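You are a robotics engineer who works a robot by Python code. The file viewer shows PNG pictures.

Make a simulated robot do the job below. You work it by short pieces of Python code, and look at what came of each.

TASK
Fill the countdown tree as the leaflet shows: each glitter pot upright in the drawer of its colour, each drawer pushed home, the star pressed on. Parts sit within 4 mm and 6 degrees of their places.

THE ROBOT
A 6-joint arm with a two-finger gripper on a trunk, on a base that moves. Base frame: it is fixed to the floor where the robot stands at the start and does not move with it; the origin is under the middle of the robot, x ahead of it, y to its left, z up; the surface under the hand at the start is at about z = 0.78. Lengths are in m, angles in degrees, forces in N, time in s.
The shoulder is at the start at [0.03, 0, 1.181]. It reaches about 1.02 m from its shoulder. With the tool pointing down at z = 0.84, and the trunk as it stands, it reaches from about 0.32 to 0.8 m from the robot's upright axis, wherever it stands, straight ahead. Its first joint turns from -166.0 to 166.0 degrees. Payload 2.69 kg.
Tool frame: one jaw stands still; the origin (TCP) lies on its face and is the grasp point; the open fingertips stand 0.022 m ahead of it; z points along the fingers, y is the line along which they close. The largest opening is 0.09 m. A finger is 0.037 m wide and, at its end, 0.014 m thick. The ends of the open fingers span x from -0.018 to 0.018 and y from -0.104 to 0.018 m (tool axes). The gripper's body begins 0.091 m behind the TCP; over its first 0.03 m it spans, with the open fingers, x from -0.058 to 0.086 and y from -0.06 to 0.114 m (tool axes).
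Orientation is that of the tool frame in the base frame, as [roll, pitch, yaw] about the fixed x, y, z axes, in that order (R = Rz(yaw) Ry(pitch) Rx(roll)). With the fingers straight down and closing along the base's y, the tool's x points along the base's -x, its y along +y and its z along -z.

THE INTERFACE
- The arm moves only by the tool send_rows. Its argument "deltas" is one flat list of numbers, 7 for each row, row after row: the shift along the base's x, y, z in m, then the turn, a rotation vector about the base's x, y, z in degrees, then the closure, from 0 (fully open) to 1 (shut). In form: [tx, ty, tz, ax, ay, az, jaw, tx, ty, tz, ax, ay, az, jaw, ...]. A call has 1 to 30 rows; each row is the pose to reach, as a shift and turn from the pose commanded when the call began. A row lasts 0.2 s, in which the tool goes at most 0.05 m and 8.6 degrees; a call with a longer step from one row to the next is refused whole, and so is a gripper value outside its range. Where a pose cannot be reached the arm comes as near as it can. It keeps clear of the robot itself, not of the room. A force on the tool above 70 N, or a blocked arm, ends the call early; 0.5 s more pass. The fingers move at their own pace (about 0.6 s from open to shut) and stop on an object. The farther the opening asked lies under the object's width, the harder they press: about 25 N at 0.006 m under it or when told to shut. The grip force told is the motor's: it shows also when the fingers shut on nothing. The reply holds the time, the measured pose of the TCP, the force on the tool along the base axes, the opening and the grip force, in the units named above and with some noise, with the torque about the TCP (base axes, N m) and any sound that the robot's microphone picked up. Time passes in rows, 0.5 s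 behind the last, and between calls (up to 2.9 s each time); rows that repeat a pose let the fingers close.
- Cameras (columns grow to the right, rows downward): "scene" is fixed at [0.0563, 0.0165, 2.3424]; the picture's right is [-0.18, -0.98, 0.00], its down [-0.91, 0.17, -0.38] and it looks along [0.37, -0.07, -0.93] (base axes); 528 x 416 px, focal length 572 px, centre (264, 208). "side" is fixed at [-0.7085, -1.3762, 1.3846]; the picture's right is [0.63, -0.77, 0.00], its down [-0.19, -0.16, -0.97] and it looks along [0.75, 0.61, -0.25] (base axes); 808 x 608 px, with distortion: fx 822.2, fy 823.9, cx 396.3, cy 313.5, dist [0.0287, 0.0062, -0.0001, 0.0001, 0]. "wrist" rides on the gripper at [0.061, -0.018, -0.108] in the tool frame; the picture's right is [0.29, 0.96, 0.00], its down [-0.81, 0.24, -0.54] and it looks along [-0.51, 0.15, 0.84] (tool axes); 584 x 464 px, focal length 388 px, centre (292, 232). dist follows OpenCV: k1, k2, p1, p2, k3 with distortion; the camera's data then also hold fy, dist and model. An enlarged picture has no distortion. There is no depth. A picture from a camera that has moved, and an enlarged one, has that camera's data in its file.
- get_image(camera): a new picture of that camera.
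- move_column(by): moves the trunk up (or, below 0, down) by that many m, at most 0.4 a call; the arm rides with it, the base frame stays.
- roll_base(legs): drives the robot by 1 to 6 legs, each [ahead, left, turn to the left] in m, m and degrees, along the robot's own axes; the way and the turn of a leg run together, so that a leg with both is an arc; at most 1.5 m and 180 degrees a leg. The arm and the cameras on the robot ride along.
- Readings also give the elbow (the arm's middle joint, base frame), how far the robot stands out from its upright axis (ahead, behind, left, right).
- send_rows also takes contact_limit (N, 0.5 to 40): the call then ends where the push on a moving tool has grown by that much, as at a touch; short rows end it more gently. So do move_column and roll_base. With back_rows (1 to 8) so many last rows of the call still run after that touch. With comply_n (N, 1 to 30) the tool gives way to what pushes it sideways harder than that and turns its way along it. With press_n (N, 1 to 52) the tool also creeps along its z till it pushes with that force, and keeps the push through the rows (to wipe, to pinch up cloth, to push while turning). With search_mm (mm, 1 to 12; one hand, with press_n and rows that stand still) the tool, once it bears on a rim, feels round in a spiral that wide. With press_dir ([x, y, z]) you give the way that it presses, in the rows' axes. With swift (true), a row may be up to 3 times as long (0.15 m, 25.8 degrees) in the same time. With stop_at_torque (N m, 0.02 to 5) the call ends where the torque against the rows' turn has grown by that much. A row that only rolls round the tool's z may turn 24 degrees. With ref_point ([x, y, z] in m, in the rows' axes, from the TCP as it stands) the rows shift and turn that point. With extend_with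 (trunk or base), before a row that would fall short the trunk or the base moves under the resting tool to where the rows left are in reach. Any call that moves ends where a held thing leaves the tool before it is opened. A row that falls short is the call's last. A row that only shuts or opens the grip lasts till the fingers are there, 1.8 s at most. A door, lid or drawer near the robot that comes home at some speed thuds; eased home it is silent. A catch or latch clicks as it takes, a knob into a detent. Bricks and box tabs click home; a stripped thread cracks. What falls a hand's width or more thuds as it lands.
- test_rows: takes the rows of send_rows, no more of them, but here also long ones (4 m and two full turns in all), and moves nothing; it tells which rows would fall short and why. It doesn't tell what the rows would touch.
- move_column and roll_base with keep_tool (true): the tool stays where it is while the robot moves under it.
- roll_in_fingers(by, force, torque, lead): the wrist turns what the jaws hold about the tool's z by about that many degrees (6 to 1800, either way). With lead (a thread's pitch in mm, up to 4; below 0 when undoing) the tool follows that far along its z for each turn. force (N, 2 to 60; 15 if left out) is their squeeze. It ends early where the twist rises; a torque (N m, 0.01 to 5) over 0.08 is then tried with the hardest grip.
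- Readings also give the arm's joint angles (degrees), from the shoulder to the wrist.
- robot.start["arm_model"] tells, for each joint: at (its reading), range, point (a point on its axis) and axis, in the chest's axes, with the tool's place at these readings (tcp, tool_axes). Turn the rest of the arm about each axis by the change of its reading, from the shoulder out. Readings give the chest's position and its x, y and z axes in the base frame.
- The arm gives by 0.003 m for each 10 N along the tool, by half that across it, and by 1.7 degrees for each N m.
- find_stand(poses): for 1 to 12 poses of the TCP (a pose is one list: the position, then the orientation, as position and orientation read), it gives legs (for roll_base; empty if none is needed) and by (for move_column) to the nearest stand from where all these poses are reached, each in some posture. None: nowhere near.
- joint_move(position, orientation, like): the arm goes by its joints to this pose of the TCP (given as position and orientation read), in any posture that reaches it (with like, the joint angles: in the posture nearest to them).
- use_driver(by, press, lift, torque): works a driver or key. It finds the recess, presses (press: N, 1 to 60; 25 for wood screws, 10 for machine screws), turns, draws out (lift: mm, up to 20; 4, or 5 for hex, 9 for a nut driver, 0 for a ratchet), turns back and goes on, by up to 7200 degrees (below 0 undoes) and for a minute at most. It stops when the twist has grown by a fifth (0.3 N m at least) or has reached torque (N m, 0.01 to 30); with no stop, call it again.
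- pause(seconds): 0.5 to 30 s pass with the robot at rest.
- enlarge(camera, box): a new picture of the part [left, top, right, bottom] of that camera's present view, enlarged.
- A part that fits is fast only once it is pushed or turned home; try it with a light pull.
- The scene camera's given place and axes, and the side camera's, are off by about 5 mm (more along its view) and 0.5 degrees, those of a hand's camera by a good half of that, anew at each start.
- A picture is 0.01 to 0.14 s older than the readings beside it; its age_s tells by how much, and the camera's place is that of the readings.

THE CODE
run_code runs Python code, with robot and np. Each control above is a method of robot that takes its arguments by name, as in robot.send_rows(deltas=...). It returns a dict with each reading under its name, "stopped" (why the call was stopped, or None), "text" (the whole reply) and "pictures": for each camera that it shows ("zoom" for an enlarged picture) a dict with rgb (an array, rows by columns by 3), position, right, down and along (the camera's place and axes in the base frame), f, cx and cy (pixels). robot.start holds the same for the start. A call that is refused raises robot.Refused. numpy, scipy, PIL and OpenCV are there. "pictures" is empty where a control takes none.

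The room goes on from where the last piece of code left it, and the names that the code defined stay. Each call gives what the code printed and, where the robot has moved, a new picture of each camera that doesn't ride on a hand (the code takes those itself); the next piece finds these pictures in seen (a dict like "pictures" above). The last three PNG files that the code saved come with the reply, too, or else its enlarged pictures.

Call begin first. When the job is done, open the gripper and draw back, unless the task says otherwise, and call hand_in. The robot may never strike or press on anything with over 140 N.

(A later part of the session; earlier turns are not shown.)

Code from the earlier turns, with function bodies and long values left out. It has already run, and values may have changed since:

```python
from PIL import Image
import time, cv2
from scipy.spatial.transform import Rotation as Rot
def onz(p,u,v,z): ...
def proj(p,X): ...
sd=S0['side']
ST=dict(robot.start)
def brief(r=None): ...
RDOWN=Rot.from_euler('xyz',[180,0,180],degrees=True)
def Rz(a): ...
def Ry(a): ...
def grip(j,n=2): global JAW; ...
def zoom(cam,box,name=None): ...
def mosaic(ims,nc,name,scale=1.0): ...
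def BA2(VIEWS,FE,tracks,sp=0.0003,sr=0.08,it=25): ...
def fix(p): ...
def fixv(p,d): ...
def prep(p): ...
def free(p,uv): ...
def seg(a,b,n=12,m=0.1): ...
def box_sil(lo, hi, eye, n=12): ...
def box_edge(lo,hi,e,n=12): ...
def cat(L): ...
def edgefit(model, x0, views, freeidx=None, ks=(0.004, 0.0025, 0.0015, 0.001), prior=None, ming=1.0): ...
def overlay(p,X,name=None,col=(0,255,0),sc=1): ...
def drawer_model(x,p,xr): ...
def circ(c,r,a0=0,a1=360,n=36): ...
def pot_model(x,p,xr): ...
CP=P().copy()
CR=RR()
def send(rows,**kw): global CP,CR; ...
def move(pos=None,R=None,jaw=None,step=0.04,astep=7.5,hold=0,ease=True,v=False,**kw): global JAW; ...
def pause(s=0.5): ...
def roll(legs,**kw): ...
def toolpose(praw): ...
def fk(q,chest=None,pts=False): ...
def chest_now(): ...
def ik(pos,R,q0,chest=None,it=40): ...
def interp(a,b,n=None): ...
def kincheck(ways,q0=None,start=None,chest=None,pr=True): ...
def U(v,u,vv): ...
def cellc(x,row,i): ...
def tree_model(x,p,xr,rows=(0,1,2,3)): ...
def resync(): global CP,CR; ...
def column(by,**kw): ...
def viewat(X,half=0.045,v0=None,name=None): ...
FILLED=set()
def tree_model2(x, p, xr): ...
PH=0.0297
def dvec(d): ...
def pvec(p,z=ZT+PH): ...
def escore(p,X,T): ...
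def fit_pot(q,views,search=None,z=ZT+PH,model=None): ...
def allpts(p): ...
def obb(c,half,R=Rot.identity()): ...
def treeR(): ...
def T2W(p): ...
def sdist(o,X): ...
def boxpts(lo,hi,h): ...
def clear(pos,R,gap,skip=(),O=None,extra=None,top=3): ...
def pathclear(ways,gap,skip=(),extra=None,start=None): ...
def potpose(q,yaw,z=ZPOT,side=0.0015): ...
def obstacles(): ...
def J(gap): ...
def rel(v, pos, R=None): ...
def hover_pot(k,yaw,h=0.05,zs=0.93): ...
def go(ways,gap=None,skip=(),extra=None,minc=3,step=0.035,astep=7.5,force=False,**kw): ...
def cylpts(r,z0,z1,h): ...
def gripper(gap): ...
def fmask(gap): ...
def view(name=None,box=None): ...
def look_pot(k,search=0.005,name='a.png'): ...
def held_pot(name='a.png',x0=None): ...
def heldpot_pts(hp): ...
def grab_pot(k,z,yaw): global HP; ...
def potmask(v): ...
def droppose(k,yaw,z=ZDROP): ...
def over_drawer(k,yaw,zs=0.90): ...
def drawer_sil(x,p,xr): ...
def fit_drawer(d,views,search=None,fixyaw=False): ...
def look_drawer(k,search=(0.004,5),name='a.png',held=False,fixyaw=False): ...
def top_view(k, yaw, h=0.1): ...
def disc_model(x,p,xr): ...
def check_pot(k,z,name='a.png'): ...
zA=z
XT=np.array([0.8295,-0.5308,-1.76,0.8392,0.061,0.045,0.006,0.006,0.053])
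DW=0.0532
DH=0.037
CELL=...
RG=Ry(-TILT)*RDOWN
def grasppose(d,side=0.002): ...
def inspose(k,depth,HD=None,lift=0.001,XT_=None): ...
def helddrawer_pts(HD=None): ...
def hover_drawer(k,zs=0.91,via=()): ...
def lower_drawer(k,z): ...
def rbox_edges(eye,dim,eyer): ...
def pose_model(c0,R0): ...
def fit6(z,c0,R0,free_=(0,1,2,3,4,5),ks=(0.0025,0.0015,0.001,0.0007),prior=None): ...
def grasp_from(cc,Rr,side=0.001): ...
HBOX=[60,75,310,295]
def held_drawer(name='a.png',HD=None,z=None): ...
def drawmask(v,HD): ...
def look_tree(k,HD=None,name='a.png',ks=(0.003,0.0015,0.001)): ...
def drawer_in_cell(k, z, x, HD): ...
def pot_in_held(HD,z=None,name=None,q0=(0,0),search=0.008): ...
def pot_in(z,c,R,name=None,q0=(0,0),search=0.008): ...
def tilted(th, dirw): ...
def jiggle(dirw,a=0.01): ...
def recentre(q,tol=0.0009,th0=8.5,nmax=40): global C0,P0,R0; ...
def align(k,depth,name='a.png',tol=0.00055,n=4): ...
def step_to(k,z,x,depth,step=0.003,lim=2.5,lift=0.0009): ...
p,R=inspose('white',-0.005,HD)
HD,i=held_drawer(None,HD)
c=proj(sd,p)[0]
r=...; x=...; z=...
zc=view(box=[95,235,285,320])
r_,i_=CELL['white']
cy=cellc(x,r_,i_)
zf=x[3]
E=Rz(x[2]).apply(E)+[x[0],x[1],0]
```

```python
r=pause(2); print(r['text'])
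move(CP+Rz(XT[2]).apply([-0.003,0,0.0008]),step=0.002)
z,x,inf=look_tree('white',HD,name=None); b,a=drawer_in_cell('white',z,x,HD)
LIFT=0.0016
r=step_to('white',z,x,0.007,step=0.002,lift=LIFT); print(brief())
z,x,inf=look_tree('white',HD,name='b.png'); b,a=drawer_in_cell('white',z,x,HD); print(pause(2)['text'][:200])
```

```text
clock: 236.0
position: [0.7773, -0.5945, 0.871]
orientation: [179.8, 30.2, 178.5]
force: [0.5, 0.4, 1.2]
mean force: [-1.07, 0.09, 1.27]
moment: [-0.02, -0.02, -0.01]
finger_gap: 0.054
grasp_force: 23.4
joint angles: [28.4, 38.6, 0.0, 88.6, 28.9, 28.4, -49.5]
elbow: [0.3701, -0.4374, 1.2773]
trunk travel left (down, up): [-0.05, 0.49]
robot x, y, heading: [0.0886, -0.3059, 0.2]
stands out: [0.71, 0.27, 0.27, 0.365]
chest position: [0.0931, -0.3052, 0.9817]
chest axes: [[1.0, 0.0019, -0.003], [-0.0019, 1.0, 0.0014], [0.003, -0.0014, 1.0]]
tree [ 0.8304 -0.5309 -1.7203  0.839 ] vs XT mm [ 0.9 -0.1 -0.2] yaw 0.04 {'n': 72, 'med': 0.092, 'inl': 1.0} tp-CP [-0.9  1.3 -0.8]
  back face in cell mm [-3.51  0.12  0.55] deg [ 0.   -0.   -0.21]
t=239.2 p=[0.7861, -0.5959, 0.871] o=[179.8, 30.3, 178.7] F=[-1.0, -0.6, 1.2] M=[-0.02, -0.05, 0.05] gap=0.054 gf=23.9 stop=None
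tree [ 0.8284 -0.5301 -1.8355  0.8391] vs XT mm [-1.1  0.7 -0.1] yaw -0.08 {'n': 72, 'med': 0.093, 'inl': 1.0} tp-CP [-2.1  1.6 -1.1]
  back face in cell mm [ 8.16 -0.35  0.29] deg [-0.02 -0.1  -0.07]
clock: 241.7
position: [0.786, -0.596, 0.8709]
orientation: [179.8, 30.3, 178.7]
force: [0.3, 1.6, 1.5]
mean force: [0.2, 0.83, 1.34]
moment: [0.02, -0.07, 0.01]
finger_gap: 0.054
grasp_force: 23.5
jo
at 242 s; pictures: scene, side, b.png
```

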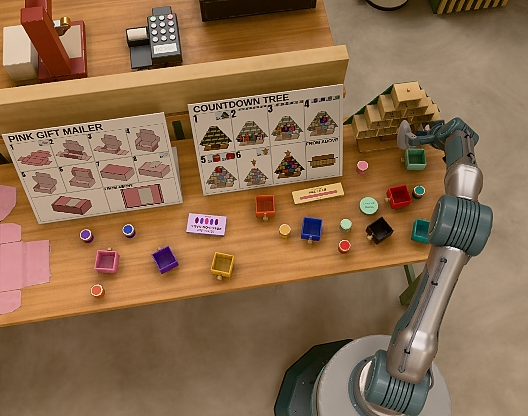

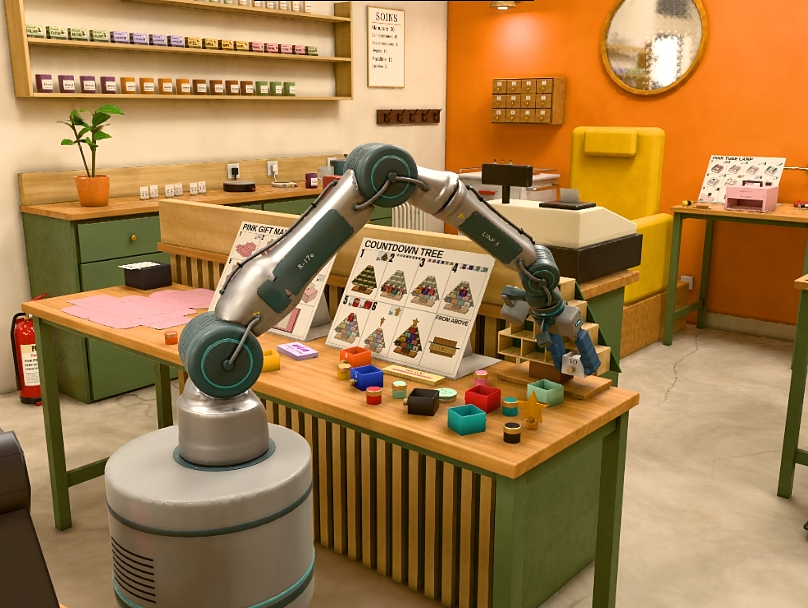

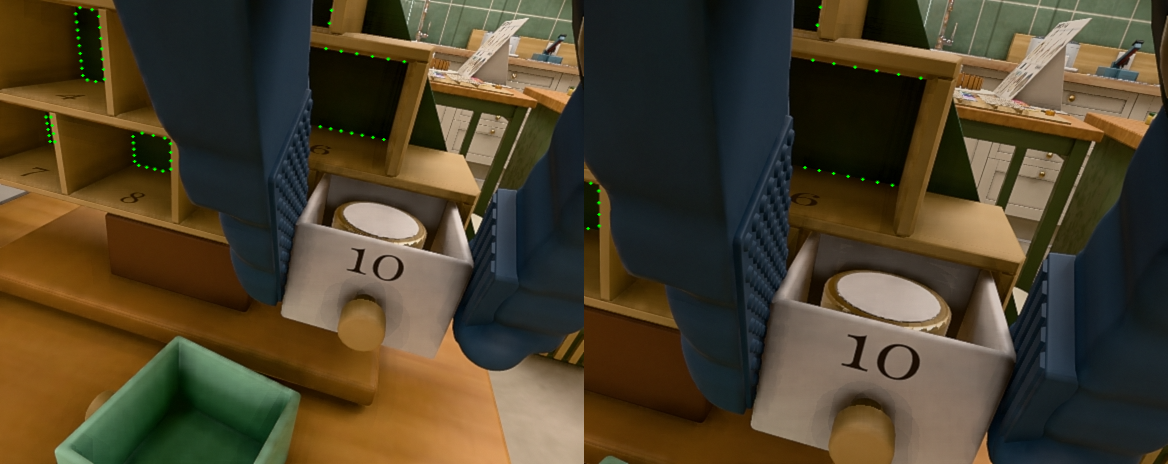

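```python
zh=view(box=HBOX)
for dim in ([0.0532,0.0533,0.0372,0.0008,0.003],[0.0536,0.0536,0.0376,0.0008,0.003],[0.054,0.054,0.038,0.0008,0.003],[0.053,0.054,0.038,0.0008,0.003],[0.054,0.054,0.038,0.0012,0.003],[0.0535,0.0538,0.0378,0.0012,0.003]):
    DIM=np.array(dim)
    cc,Rr,xx,i,X=fit6(zh,zh['tp']+zh['tR'].apply(HD[0]),zh['tR']*HD[1])
    Rt=Rz(x[2]); b=Rt.inv().apply(cc+Rr.apply([dim[0]/2,0,-dim[2]])-[x[0],x[1],0])-[0,cellc(x,0,3),x[3]]
    left=zh['tR'].inv().apply(cc+Rr.apply([-0.015,dim[1]/2,-0.015])-zh['tp'])[1]
    print(dim,'back bottom in cell',(b*1000).round(2),(Rt.inv()*Rr).as_rotvec(degrees=True).round(2),'left face y %.2f'%(left*1000),i)
```

```text
[0.0532, 0.0533, 0.0372, 0.0008, 0.003] back bottom in cell [ 8.28 -1.01 -0.21] [-0.27  0.95 -0.53] left face y 0.71 {'n': 68, 'med': 0.104, 'inl': 1.0}
[0.0536, 0.0536, 0.0376, 0.0008, 0.003] back bottom in cell [ 9.79 -1.28 -1.16] [-0.33  0.93 -0.59] left face y 0.64 {'n': 68, 'med': 0.104, 'inl': 0.97}
[0.054, 0.054, 0.038, 0.0008, 0.003] back bottom in cell [11.35 -1.48 -2.11] [-0.35  0.87 -0.6 ] left face y 0.65 {'n': 67, 'med': 0.078, 'inl': 0.94}
[0.053, 0.054, 0.038, 0.0008, 0.003] back bottom in cell [10.01 -0.93 -1.54] [-0.15  0.57 -0.16] left face y 0.81 {'n': 68, 'med': 0.102, 'inl': 1.0}
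[0.054, 0.054, 0.038, 0.0012, 0.003] back bottom in cell [10.42 -1.39 -1.71] [-0.36  1.07 -0.7 ] left face y 0.83 {'n': 68, 'med': 0.094, 'inl': 0.94}
[0.0535, 0.0538, 0.0378, 0.0012, 0.003] back bottom in cell [ 9.27 -1.08 -1.04] [-0.28  0.96 -0.5 ] left face y 0.86 {'n': 68, 'med': 0.102, 'inl': 1.0}
at 242 s; pictures: 373_zoom.png
```

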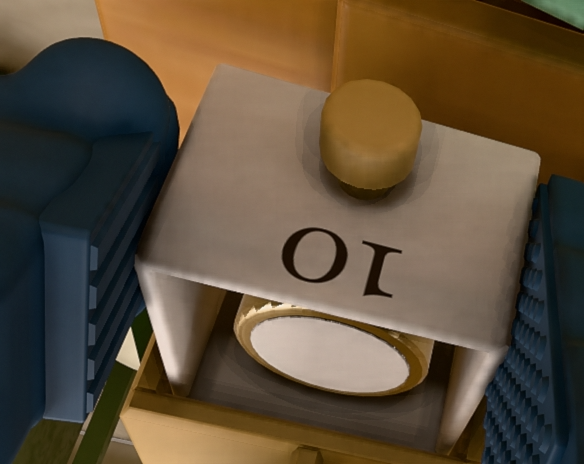

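```python
DIM=np.array([0.0532,0.0533,0.0372,0.0008,0.003]); LIFT=0.0018
def corner_gap(z,x):
    g=Rz(x[2]).inv().apply(z['tp']+z['tR'].apply([-0.0185,0,0.022])-[x[0],x[1],0])[0]
    print('  finger corner to face mm %.1f'%(g*1000)); return g
def mf(s=1.5):
    r=pause(s); print('  mean force',r['mean force']); return np.array(r['mean force'])
r=step_to('white',z,x,0.0195,step=0.002,lift=LIFT); print(brief())
z,x,inf=look_tree('white',HD); b,a=drawer_in_cell('white',z,x,HD); corner_gap(z,x); mf()
zoom('side',[545,330,625,392],'c.png');
```

```text
t=243.6 p=[0.7972, -0.5948, 0.8713] o=[179.7, 30.1, 178.6] F=[0.2, 0.3, 0.5] M=[0.02, 0.0, 0.0] gap=0.054 gf=22.9 stop=None
tree [ 0.8294 -0.5308 -1.8083  0.8387] vs XT mm [-0.1  0.  -0.5] yaw -0.05 {'n': 65, 'med': 0.062, 'inl': 1.0} tp-CP [-1.3  1.6 -1. ]
  back face in cell mm [19.07  0.49  1.22] deg [-0.11  0.04 -0.14]
  finger corner to face mm -3.5
  mean force [0.22, -0.07, -0.52]
at 246 s; pictures: scene, side, a.png, c.png
```

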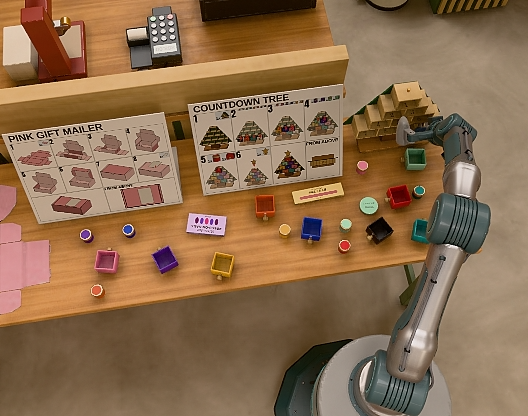

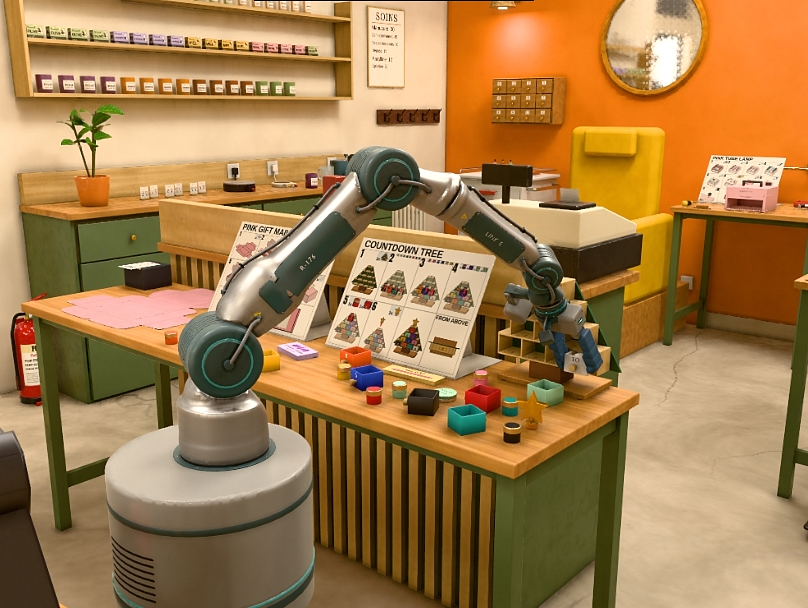

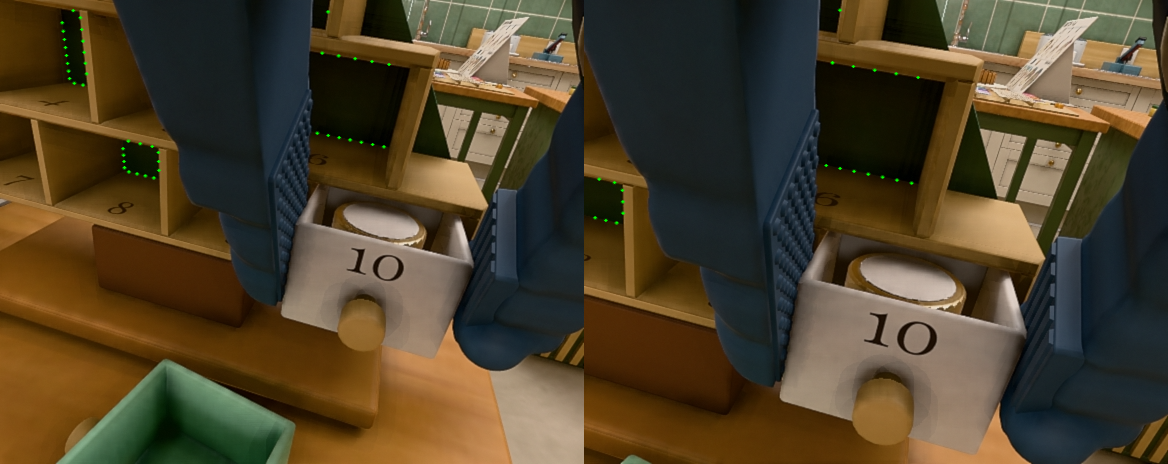

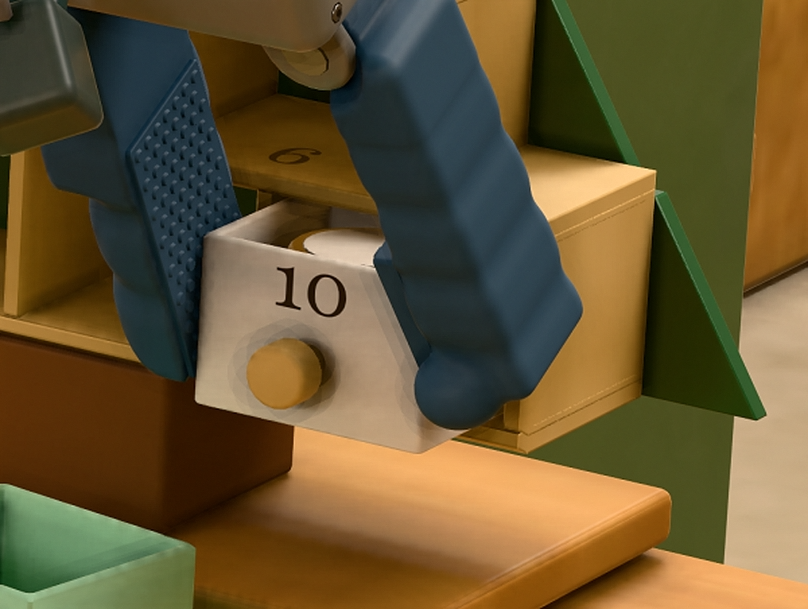

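```python
def pretilt(k,z,x,b,th=3.0):
    r_,i_=CELL[k]; Rt=Rz(x[2]); piv=Rt.apply([0.002,cellc(x,r_,i_),x[3]+r_*x[5]])+[x[0],x[1],0]
    Rr=Rot.from_rotvec(Rt.apply([0,-1,0])*th,degrees=True)   # front goes down
    tp=z['tp']+[0,0,-(b[2]-0.0005)]
    p=piv+Rr.apply(tp-piv)
    return move(rel(z,p),Rr*CR,step=0.0008,astep=0.6,contact_limit=2.5)
q=pot_in_held(HD,q0=(0,0),search=0.003)
pretilt('white',z,x,b); print(brief()); mf()
grip(J(0.0565),2); grip(J(0.060),2)
Rt=Rz(XT[2])
move(CP+Rt.apply([-0.001,0.0025,0]),step=0.002)
v=view('b.png')
move(CP+Rt.apply([-0.035,0,0.012]),step=0.005,v=True)
v=view(); Image.fromarray(cv2.resize(v['rgb'],None,fx=1.5,fy=1.5)[::-1,::-1]).save('a.png')
zoom('side',[545,330,625,392],'c.png');
```

```text
pot offset in drawer (back,left) mm [-3.15  1.19] {'n': 57, 'med': 0.26, 'inl': 1.0}
t=247.3 p=[0.7951, -0.5947, 0.8684] o=[179.9, 32.9, 178.6] F=[0.8, -1.6, 1.4] M=[-0.01, -0.06, 0.01] gap=0.054 gf=23.1 stop=None
  mean force [0.41, -0.54, 1.43]
t=253.7 p=[0.7578, -0.5916, 0.8813] o=[179.7, 33.1, 178.4] F=[0.0, -0.1, 0.4] M=[0.01, 0.0, -0.03] gap=0.0601 gf=0.1 stop=None
at 254 s; pictures: scene, side, b.png, a.png, c.png
```

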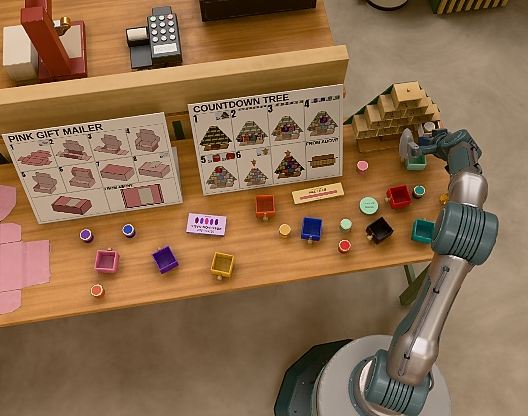

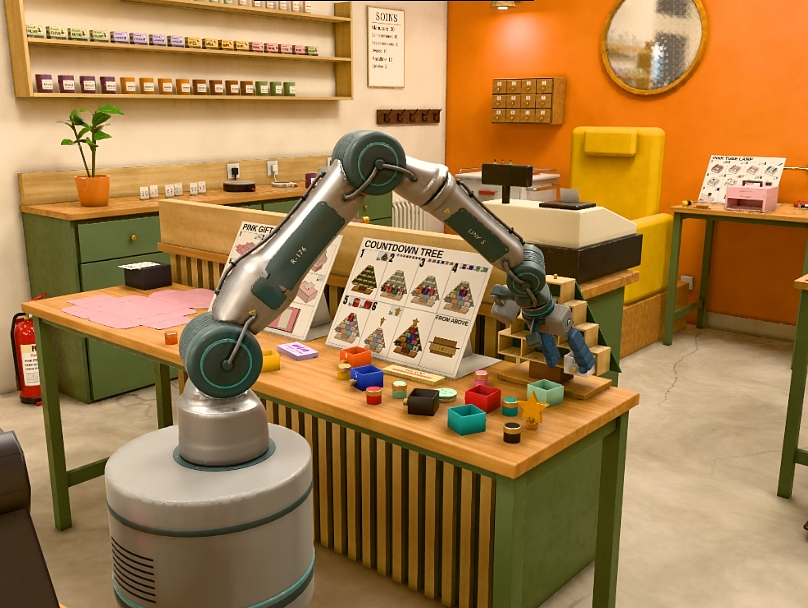

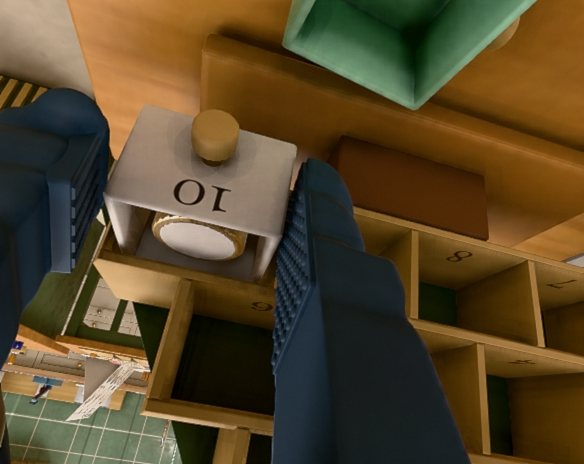

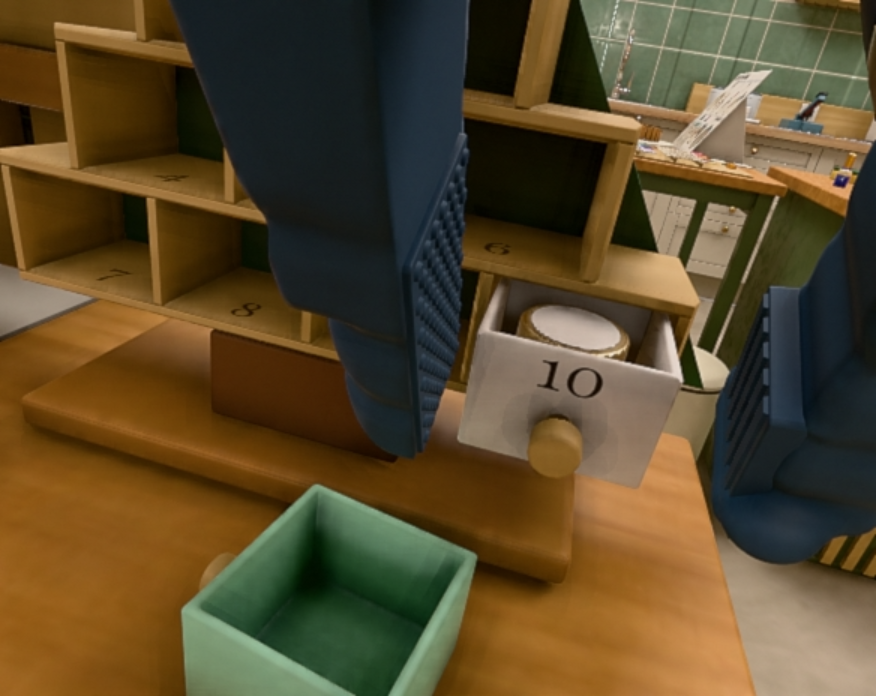

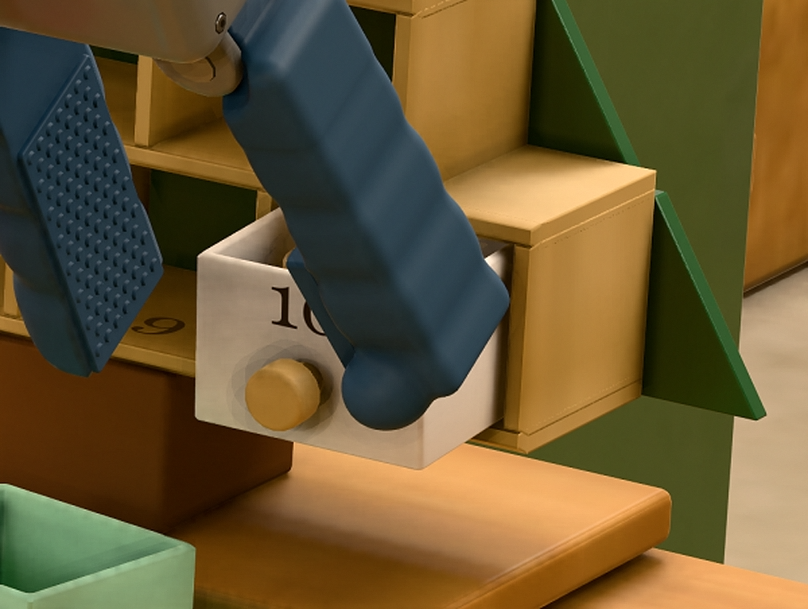

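```python
def tree_vis(x,p,X,k):
    # points before the tree's face, or seen through the mouth of cell k
    Rt=Rz(x[2]); L=Rt.inv().apply(X-[x[0],x[1],0]); e=Rt.inv().apply(p['position']-[x[0],x[1],0])
    Q=e+(L-e)*((0.0015-e[0])/(L[:,0]-e[0]))[:,None]; r,i=CELL[k]
    return (L[:,0]<-0.002)|((abs(Q[:,1]-cellc(x,r,i))<0.022)&(Q[:,2]<x[3]+r*x[5]+0.037))
def half_in(k,name='a.png',depth=0.019,droop=5,HDp=None):
    z,x,inf=look_tree(k,None,name=None); r,i=CELL[k]; Rt=Rz(x[2])
    R0=Rt*Ry(-droop); piv=Rt.apply([0.0015,cellc(x,r,i),x[3]+r*x[5]])+[x[0],x[1],0]
    c0=piv+R0.apply([depth-0.0015-DW/2,0,DH]); zz=viewat(c0+R0.apply([-0.012,0,-0.015]),0.042)
    m0=pose_model(c0,R0); VV={}
    def m(xx,p,xr):
        key=xr.tobytes()
        if key not in VV: VV[key]=tree_vis(x,p,m0(xr,p,xr)[0],k)
        X,T=m0(xx,p,xr); return X[VV[key]],T[VV[key]]
    def prior(xx):
        R=R0*Rot.from_rotvec(xx[3:6],degrees=True); c=c0+R0.apply(xx[:3]); l=R.inv().apply(piv-c)
        return np.r_[(l[2]+DH)*1000*3,xx[3]*2,xx[5]*0.3]
    xx,inf=edgefit(m,np.r_[np.zeros(6),DIM],[zz],freeidx=range(6),ks=(0.003,0.002,0.001,0.0007),prior=prior)
    R=R0*Rot.from_rotvec(xx[3:6],degrees=True); c=c0+R0.apply(xx[:3])
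    kn=Rt.inv().apply(c+R.apply([-DW/2-0.015,0,-DH/2])-[x[0],x[1],0])-[0,cellc(x,r,i),x[3]+r*x[5]+DH/2]
    print('  half in: knob face mm',(kn*1000).round(1),'deg',(Rt.inv()*R).as_rotvec(degrees=True).round(1),inf)
    zt=-DH+0.003+PH; Wv={}
    def pm(q,p,qr):
        def f(q):
            X,T=circ([q[0],q[1],zt],0.0133,n=60); return R.apply(X)+c,R.apply(T),X
        key=qr.tobytes()
        if key not in Wv:
            X,_,Xl=f(qr); e=R.inv().apply(p['position']-c); Q=e+(Xl-e)*((0-e[2])/(Xl[:,2]-e[2]))[:,None]
            Wv[key]=tree_vis(x,p,X,k)&(Q[:,0]>-DW/2+0.004)
        X,T,_=f(q); return X[Wv[key]],T[Wv[key]]
    C=[]
    for dx in np.arange(-0.006,0.0061,0.0006):
        for dy in np.arange(-0.005,0.0051,0.0006):
            qq=np.array([dx,dy]); X,T=pm(qq,zz,qq)
            if len(X)>15: C.append((escore(zz,X,T)/len(X),tuple(qq)))
    q,inf=edgefit(pm,max(C)[1],[zz],ks=(0.0007,0.0005)); print('  pot offset mm',(q*1000).round(1),inf)
    if name: Image.fromarray(overlay(zz,np.vstack([m(xx,zz,xx)[0],pm(q,zz,q)[0]]),sc=1.4)[::-1,::-1]).save(name)
    return z,x,kn,q
def cellpt(k,l,x=None):
    x=XT if x is None else x; r,i=CELL[k]
    return Rz(x[2]).apply(np.array(l)+[0,cellc(x,r,i),x[3]+r*x[5]+DH/2])+[x[0],x[1],0]
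Rv=Rt*Ry(-12)*RDOWN
print(go([(cellpt('white',[-0.07,0.03,0.06]),Rv)],step=0.012,astep=4))
z,x,kn,q=half_in('white')
```

```text
(30.3, 'hous', 'tree3')
tree [ 0.8287 -0.5313 -1.7202  0.839 ] vs XT mm [-0.8 -0.5 -0.2] yaw 0.04 {'n': 46, 'med': 0.06, 'inl': 1.0} tp-CP [-2.4  0.8 -0.4]
  half in: knob face mm [-50.8  -0.4  -2.2] deg [-0.  -4.1  0.5] {'n': 82, 'med': 0.056, 'inl': 0.99}
  pot offset mm [-1.1  0.8] {'n': 60, 'med': 0.045, 'inl': 1.0}
at 256 s; pictures: scene, side, a.png
```

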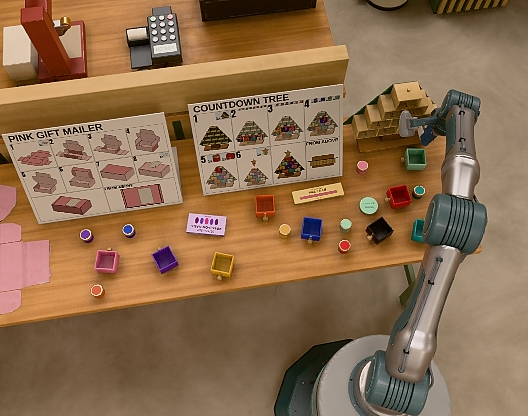

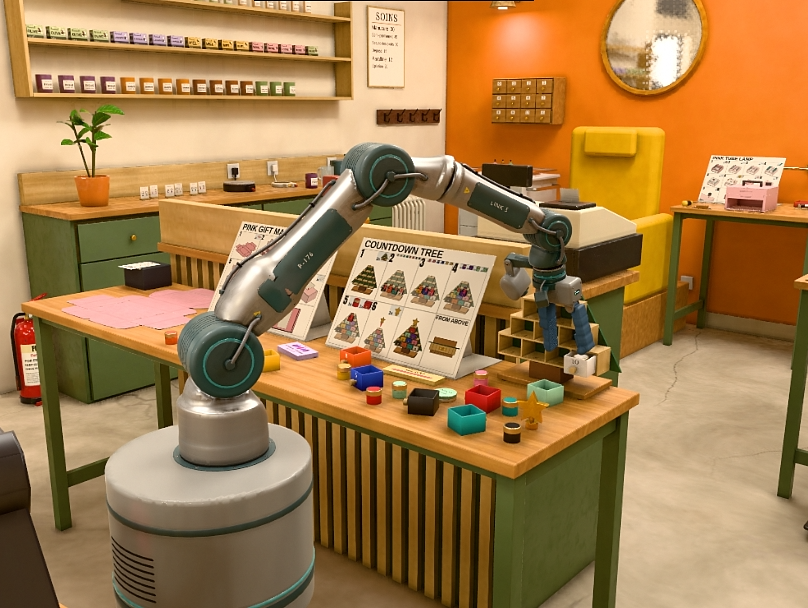

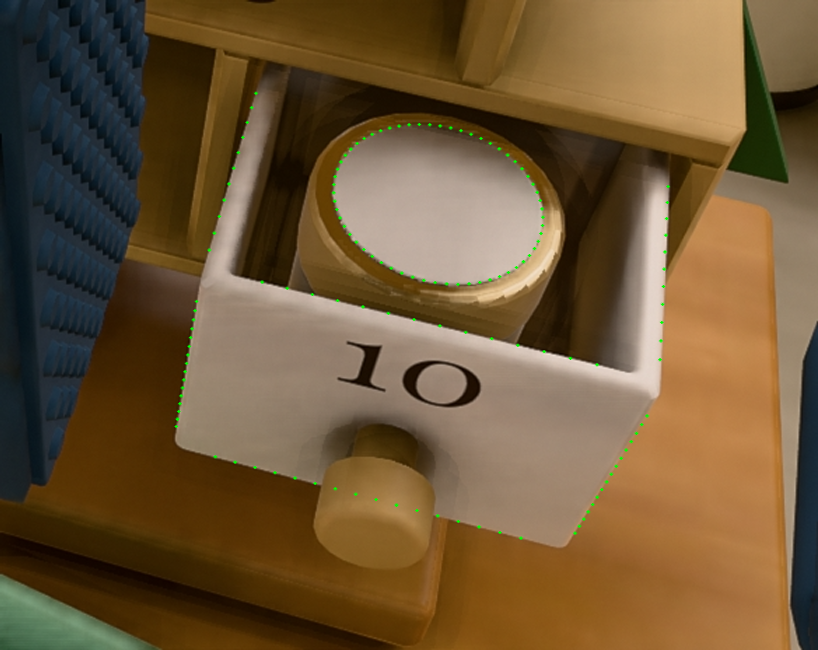

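```python
Hc=zh['tp']+zh['tR'].apply(HD[0]); HR=zh['tR']*HD[1]
def kmodel(x,p,xr):
    # knob head: silhouette arcs of the outer face (lower half) and of the inner end (upper half), and both flanks
    a=np.radians(np.linspace(200,340,14)); b=np.radians(np.linspace(30,150,10)); xo=-DW/2-x[0]; xi=xo+x[3]
    X=np.vstack([np.stack([0*a+xo+0.0005,x[2]*np.cos(a),x[1]+x[2]*np.sin(a)],1),np.stack([0*b+xi,x[2]*np.cos(b),x[1]+x[2]*np.sin(b)],1)])
    T=np.vstack([np.stack([0*a,-np.sin(a),np.cos(a)],1),np.stack([0*b,-np.sin(b),np.cos(b)],1)])
    return HR.apply(X)+Hc,HR.apply(T)
cA=np.r_[0.5302,-0.0868,0.817]; RA=Rz(-85.1)
for z0 in (0.793,0.7986):
    print([ (RA.inv().apply(onz(zA,584-u/1.4,464-v/1.4,z0)-cA)*1000).round(1) for u,v in [(143,270),(183,226),(170,317),(205,237)]])
for zk in (-0.0186,-0.024):
    xk,i=edgefit(kmodel,[0.015,zk,0.007,0.007],[zh],freeidx=[1,2],ks=(0.003,0.002,0.001)); print(xk,i)
Image.fromarray(overlay(zh,kmodel(xk,zh,xk)[0],sc=1.4)[::-1,::-1]).save('a.png')
```

```text
[array([-42.3,  -1. , -24. ]), array([-37.8,   7.7, -24. ]), array([-35.9,  -7. , -24. ]), array([-33.7,   6.9, -24. ])]
[array([-41.6,  -1.1, -18.4]), array([-37.2,   7.3, -18.4]), array([-35.3,  -6.9, -18.4]), array([-33.2,   6.6, -18.4])]
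[ 0.015  -0.0217  0.0069  0.007 ] {'n': 24, 'med': 0.133, 'inl': 1.0}
[ 0.015  -0.0217  0.0069  0.007 ] {'n': 24, 'med': 0.135, 'inl': 1.0}
at 256 s; pictures: a.png
```

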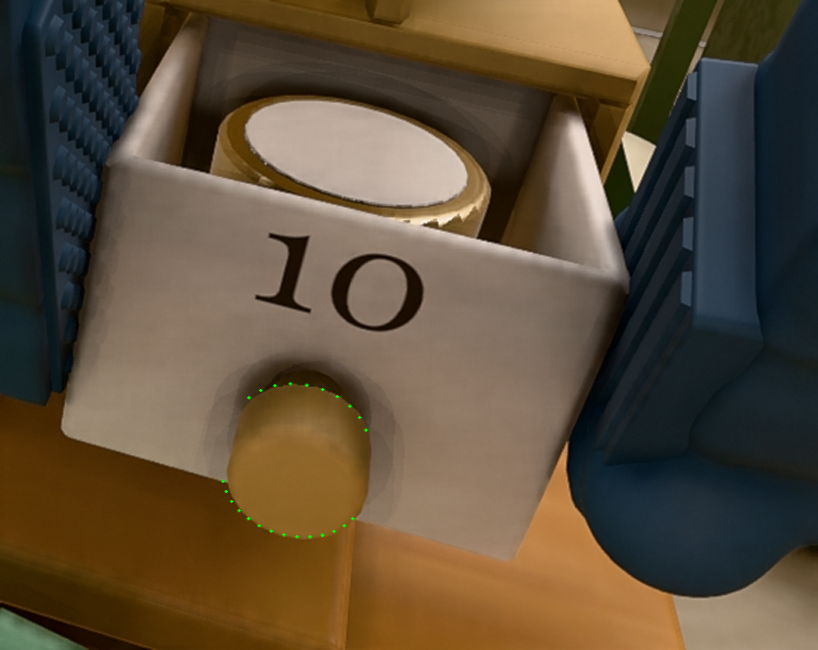

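```python
KZ=-0.0032; FC=np.array([-0.0185,0.005,0.022])
def pushpose(k,d,x=None,dz=-0.0012,dy=0):
    x=XT if x is None else x; R=Rz(XT[2])*RG
    return cellpt(k,[d,dy,KZ+dz],x)-R.apply(FC),R
def corner_in_cell(k,z,x):
    c_=Rz(x[2]).inv().apply(z['tp']+z['tR'].apply(FC)-cellpt(k,[0,0,KZ],x)); print('  corner vs knob axis mm',(c_*1000).round(1)); return c_
p,R=pushpose('white',-0.062)
print(go([(p+[-0.005,0,0.04],R),(p,R)],gap=0.03,step=0.012,astep=4))
z,x,inf=look_tree('white',None,name='b.png'); corner_in_cell('white',z,x)
r=move(rel(z,pushpose('white',-0.021,x)[0]),step=0.003,contact_limit=2.5,v=True)
z,x,inf=look_tree('white',None); corner_in_cell('white',z,x); mf()
zoom('side',[545,330,625,392],'c.png');
```

```text
(18.4, 'fix', 'd_mint')
tree [ 0.8284 -0.5308 -1.8089  0.8397] vs XT mm [-1.1 -0.   0.5] yaw -0.05 {'n': 75, 'med': 0.097, 'inl': 0.95} tp-CP [-1.7  1.9 -0.3]
  corner vs knob axis mm [-62.7   2.   -2.1]
t=265.4 p=[0.777, -0.6261, 0.8633] o=[-179.9, 29.8, 178.4] F=[-0.8, -0.5, -0.6] M=[-0.04, 0.0, -0.02] gap=0.0303 gf=0.1 stop=None
tree [ 0.8305 -0.5311 -1.7837  0.8401] vs XT mm [ 1.  -0.3  0.9] yaw -0.02 {'n': 51, 'med': 0.098, 'inl': 0.88} tp-CP [ 0.2  1.8 -0.8]
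  corner vs knob axis mm [-21.2   0.2  -2.1]
  mean force [0.15, -0.01, 0.1]
at 267 s; pictures: scene, side, b.png, a.png, c.png
```

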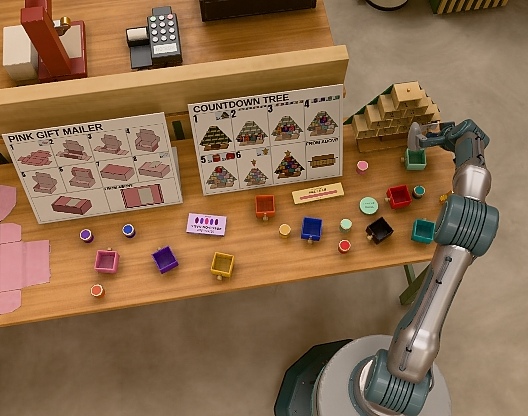

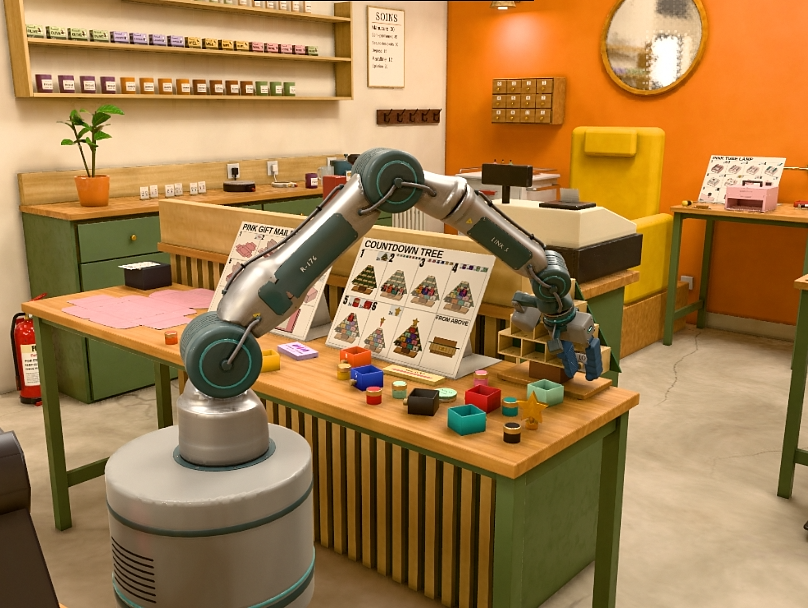

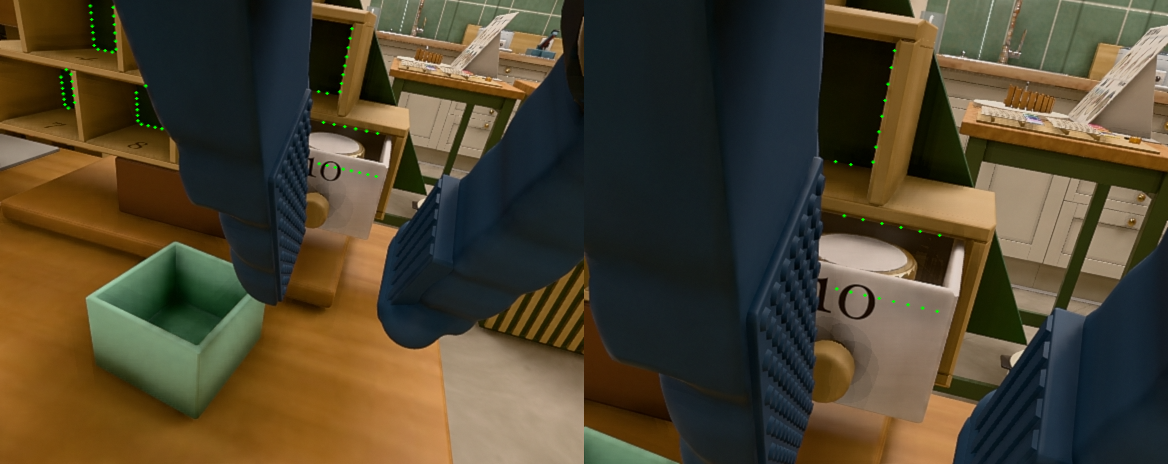

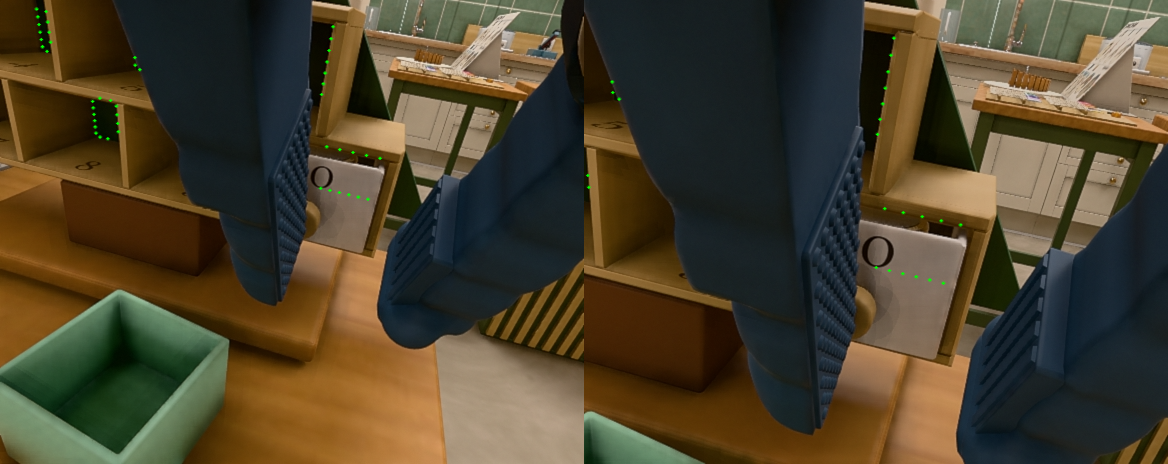

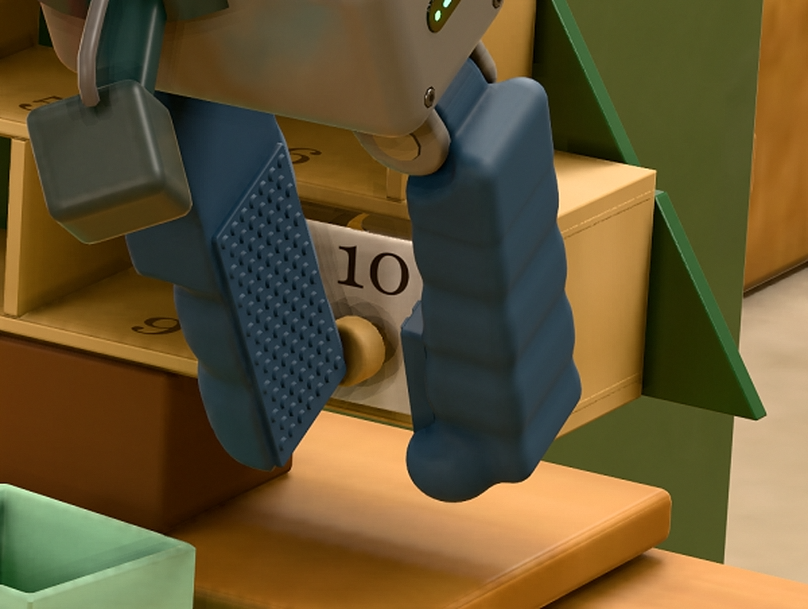

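```python
FILLED.add(CELL['white'])
r=move(CP+Rt.apply([0.0085,0,0.001]),step=0.0006,ease=False,contact_limit=2.0,v=True)
z,x,inf=look_tree('white',None,name=None); corner_in_cell('white',z,x); mf()
move(CP+Rt.apply([-0.015,0,0]),step=0.005)
grip(J(0.07))
print(go([(cellpt('white',[-0.075,0.03,0.05]),Rv)],step=0.012,astep=4))
z,x,inf=look_tree('white',None,name='b.png')
zz=viewat(cellpt('white',[0,0,0]),0.035); Image.fromarray(cv2.resize(zz['rgb'],None,fx=1.4,fy=1.4)[::-1,::-1]).save('a.png')
```

```text
t=270.6 p=[0.7861, -0.6259, 0.8647] o=[-179.9, 29.8, 178.4] F=[0.2, 0.0, -0.2] M=[-0.04, -0.05, 0.01] gap=0.0303 gf=0.0 stop=None
tree [ 0.8278 -0.5309 -2.095   0.8397] vs XT mm [-1.7 -0.1  0.5] yaw -0.33 {'n': 46, 'med': 0.068, 'inl': 1.0} tp-CP [-2.8  2.4 -0.3]
  corner vs knob axis mm [-12.5   0.6  -0.2]
  mean force [0.13, 0.14, -0.03]
(17.8, 'fix', 'tk03')
tree [ 0.8291 -0.531  -1.7089  0.8384] vs XT mm [-0.4 -0.2 -0.8] yaw 0.05 {'n': 48, 'med': 0.033, 'inl': 1.0} tp-CP [-0.6  2.1 -1.3]
at 277 s; pictures: scene, side, b.png, a.png
```

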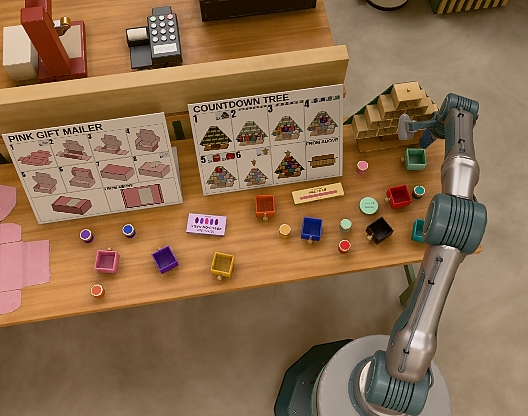

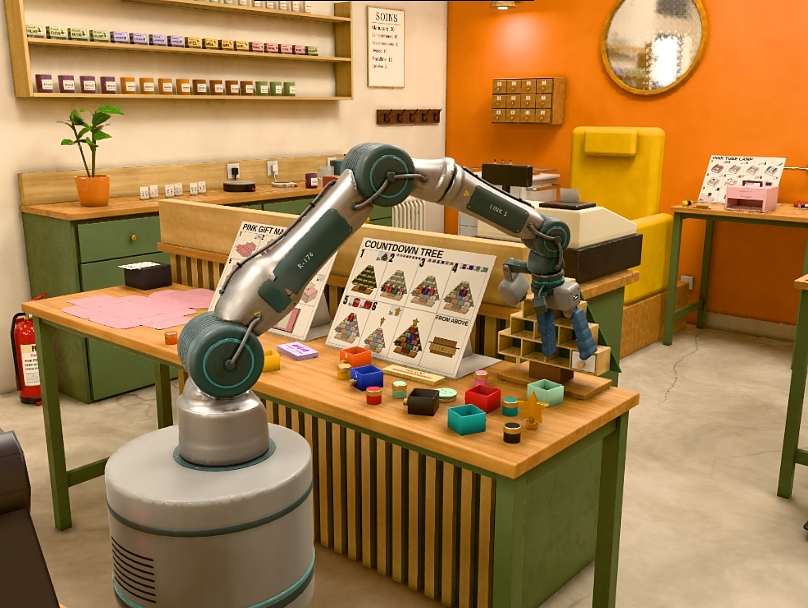

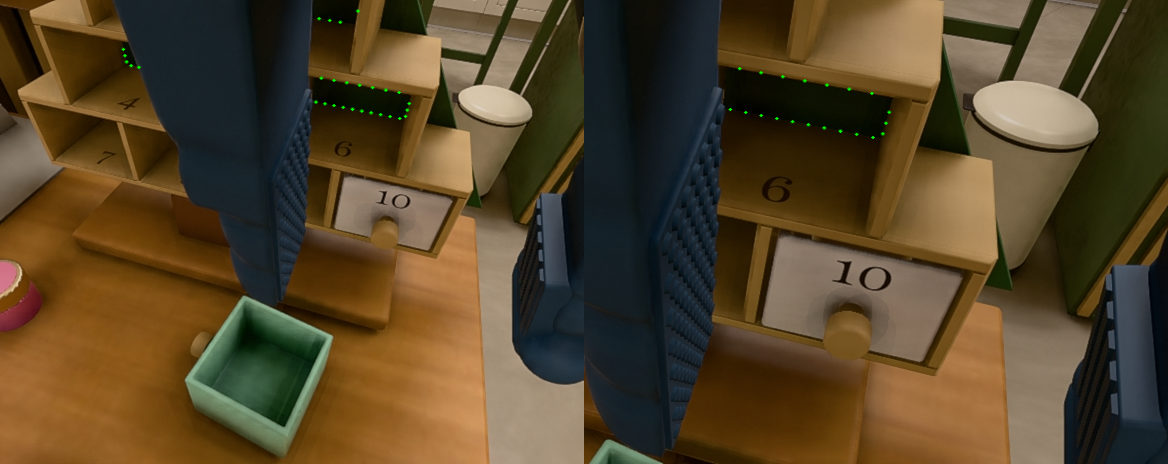

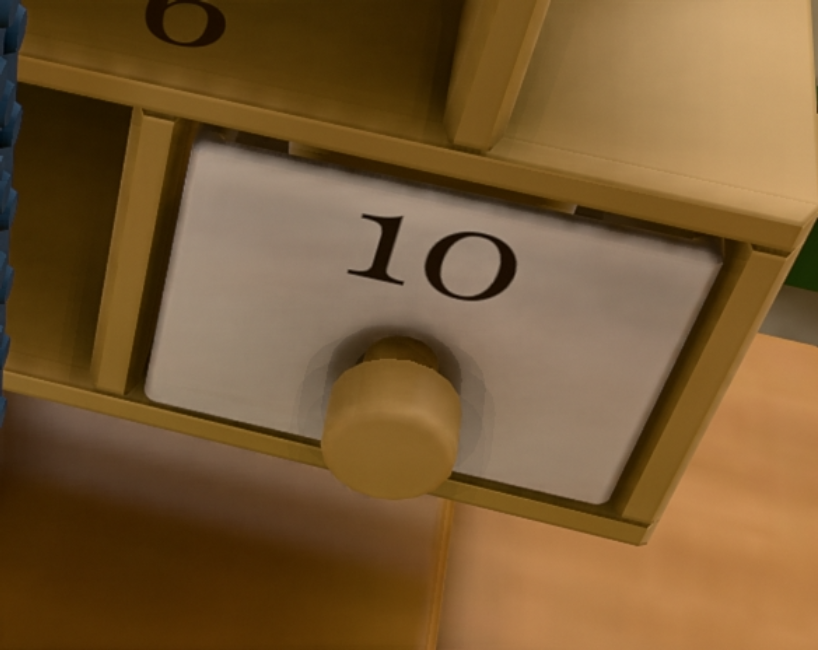

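```python
p,R=pushpose('white',-0.022,dz=0)
print(go([(p+[-0.015,0,0.02],R),(p,R)],gap=0.03,step=0.012,astep=4))
z,x,inf=look_tree('white',None,name=None); corner_in_cell('white',z,x)
move(rel(z,pushpose('white',-0.015,x,dz=0)[0]),step=0.002,contact_limit=2)
z,x,inf=look_tree('white',None,name=None); corner_in_cell('white',z,x)
r=move(CP+Rt.apply([0.007,0,0]),step=0.0004,ease=False,contact_limit=1.8,v=True)
z,x,inf=look_tree('white',None,name=None); corner_in_cell('white',z,x); mf()
zoom('side',[560,335,620,382],'c.png');
move(CP+Rt.apply([-0.015,0,0]),step=0.005)
grip(J(0.07))
print(go([(cellpt('white',[-0.075,0.03,0.05]),Rv)],step=0.012,astep=4))
z,x,inf=look_tree('white',None,name=None)
zz=viewat(cellpt('white',[0,0,0]),0.035); Image.fromarray(cv2.resize(zz['rgb'],None,fx=1.4,fy=1.4)[::-1,::-1]).save('a.png')
```

```text
(8.0, 'fix', 'tk03')
tree [ 0.829  -0.5314 -1.9761  0.84  ] vs XT mm [-0.5 -0.6  0.8] yaw -0.22 {'n': 43, 'med': 0.065, 'inl': 1.0} tp-CP [-2.   2.1  0.6]
  corner vs knob axis mm [-23.3   2.7  -0.3]
tree [ 0.8285 -0.5308 -2.1196  0.8389] vs XT mm [-1.   0.  -0.3] yaw -0.36 {'n': 46, 'med': 0.101, 'inl': 1.0} tp-CP [-2.1  1.8 -0.7]
  corner vs knob axis mm [-14.4  -0.9  -0.3]
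STOP: stopped in row 7: the force on the tool changed by as much as was asked; the commanded pose now lies on the row's line, as far along as the tool got
t=285.9 p=[0.7856, -0.627, 0.8651] o=[-179.9, 29.8, 178.5] F=[-0.3, -0.6, 0.4] M=[-0.01, 0.02, 0.02] gap=0.0302 gf=0.1 stop=stopped in row 7: the force on the tool changed by as much as was asked; the commanded pose now lies on the row's line, as far along as the tool got
tree [ 0.8283 -0.5311 -2.2511  0.8389] vs XT mm [-1.2 -0.3 -0.3] yaw -0.49 {'n': 41, 'med': 0.063, 'inl': 0.95} tp-CP [ 0. -0.  0.]
  corner vs knob axis mm [-11.8  -0.7  -0.9]
  mean force [0.18, 0.13, 0.1]
(19.3, 'fix', 'tk03')
tree [ 0.8281 -0.5311 -1.8494  0.8383] vs XT mm [-1.4 -0.3 -0.9] yaw -0.09 {'n': 46, 'med': 0.033, 'inl': 1.0} tp-CP [-0.6 -0.2  0.8]
at 293 s; pictures: scene, side, c.png, a.png
```

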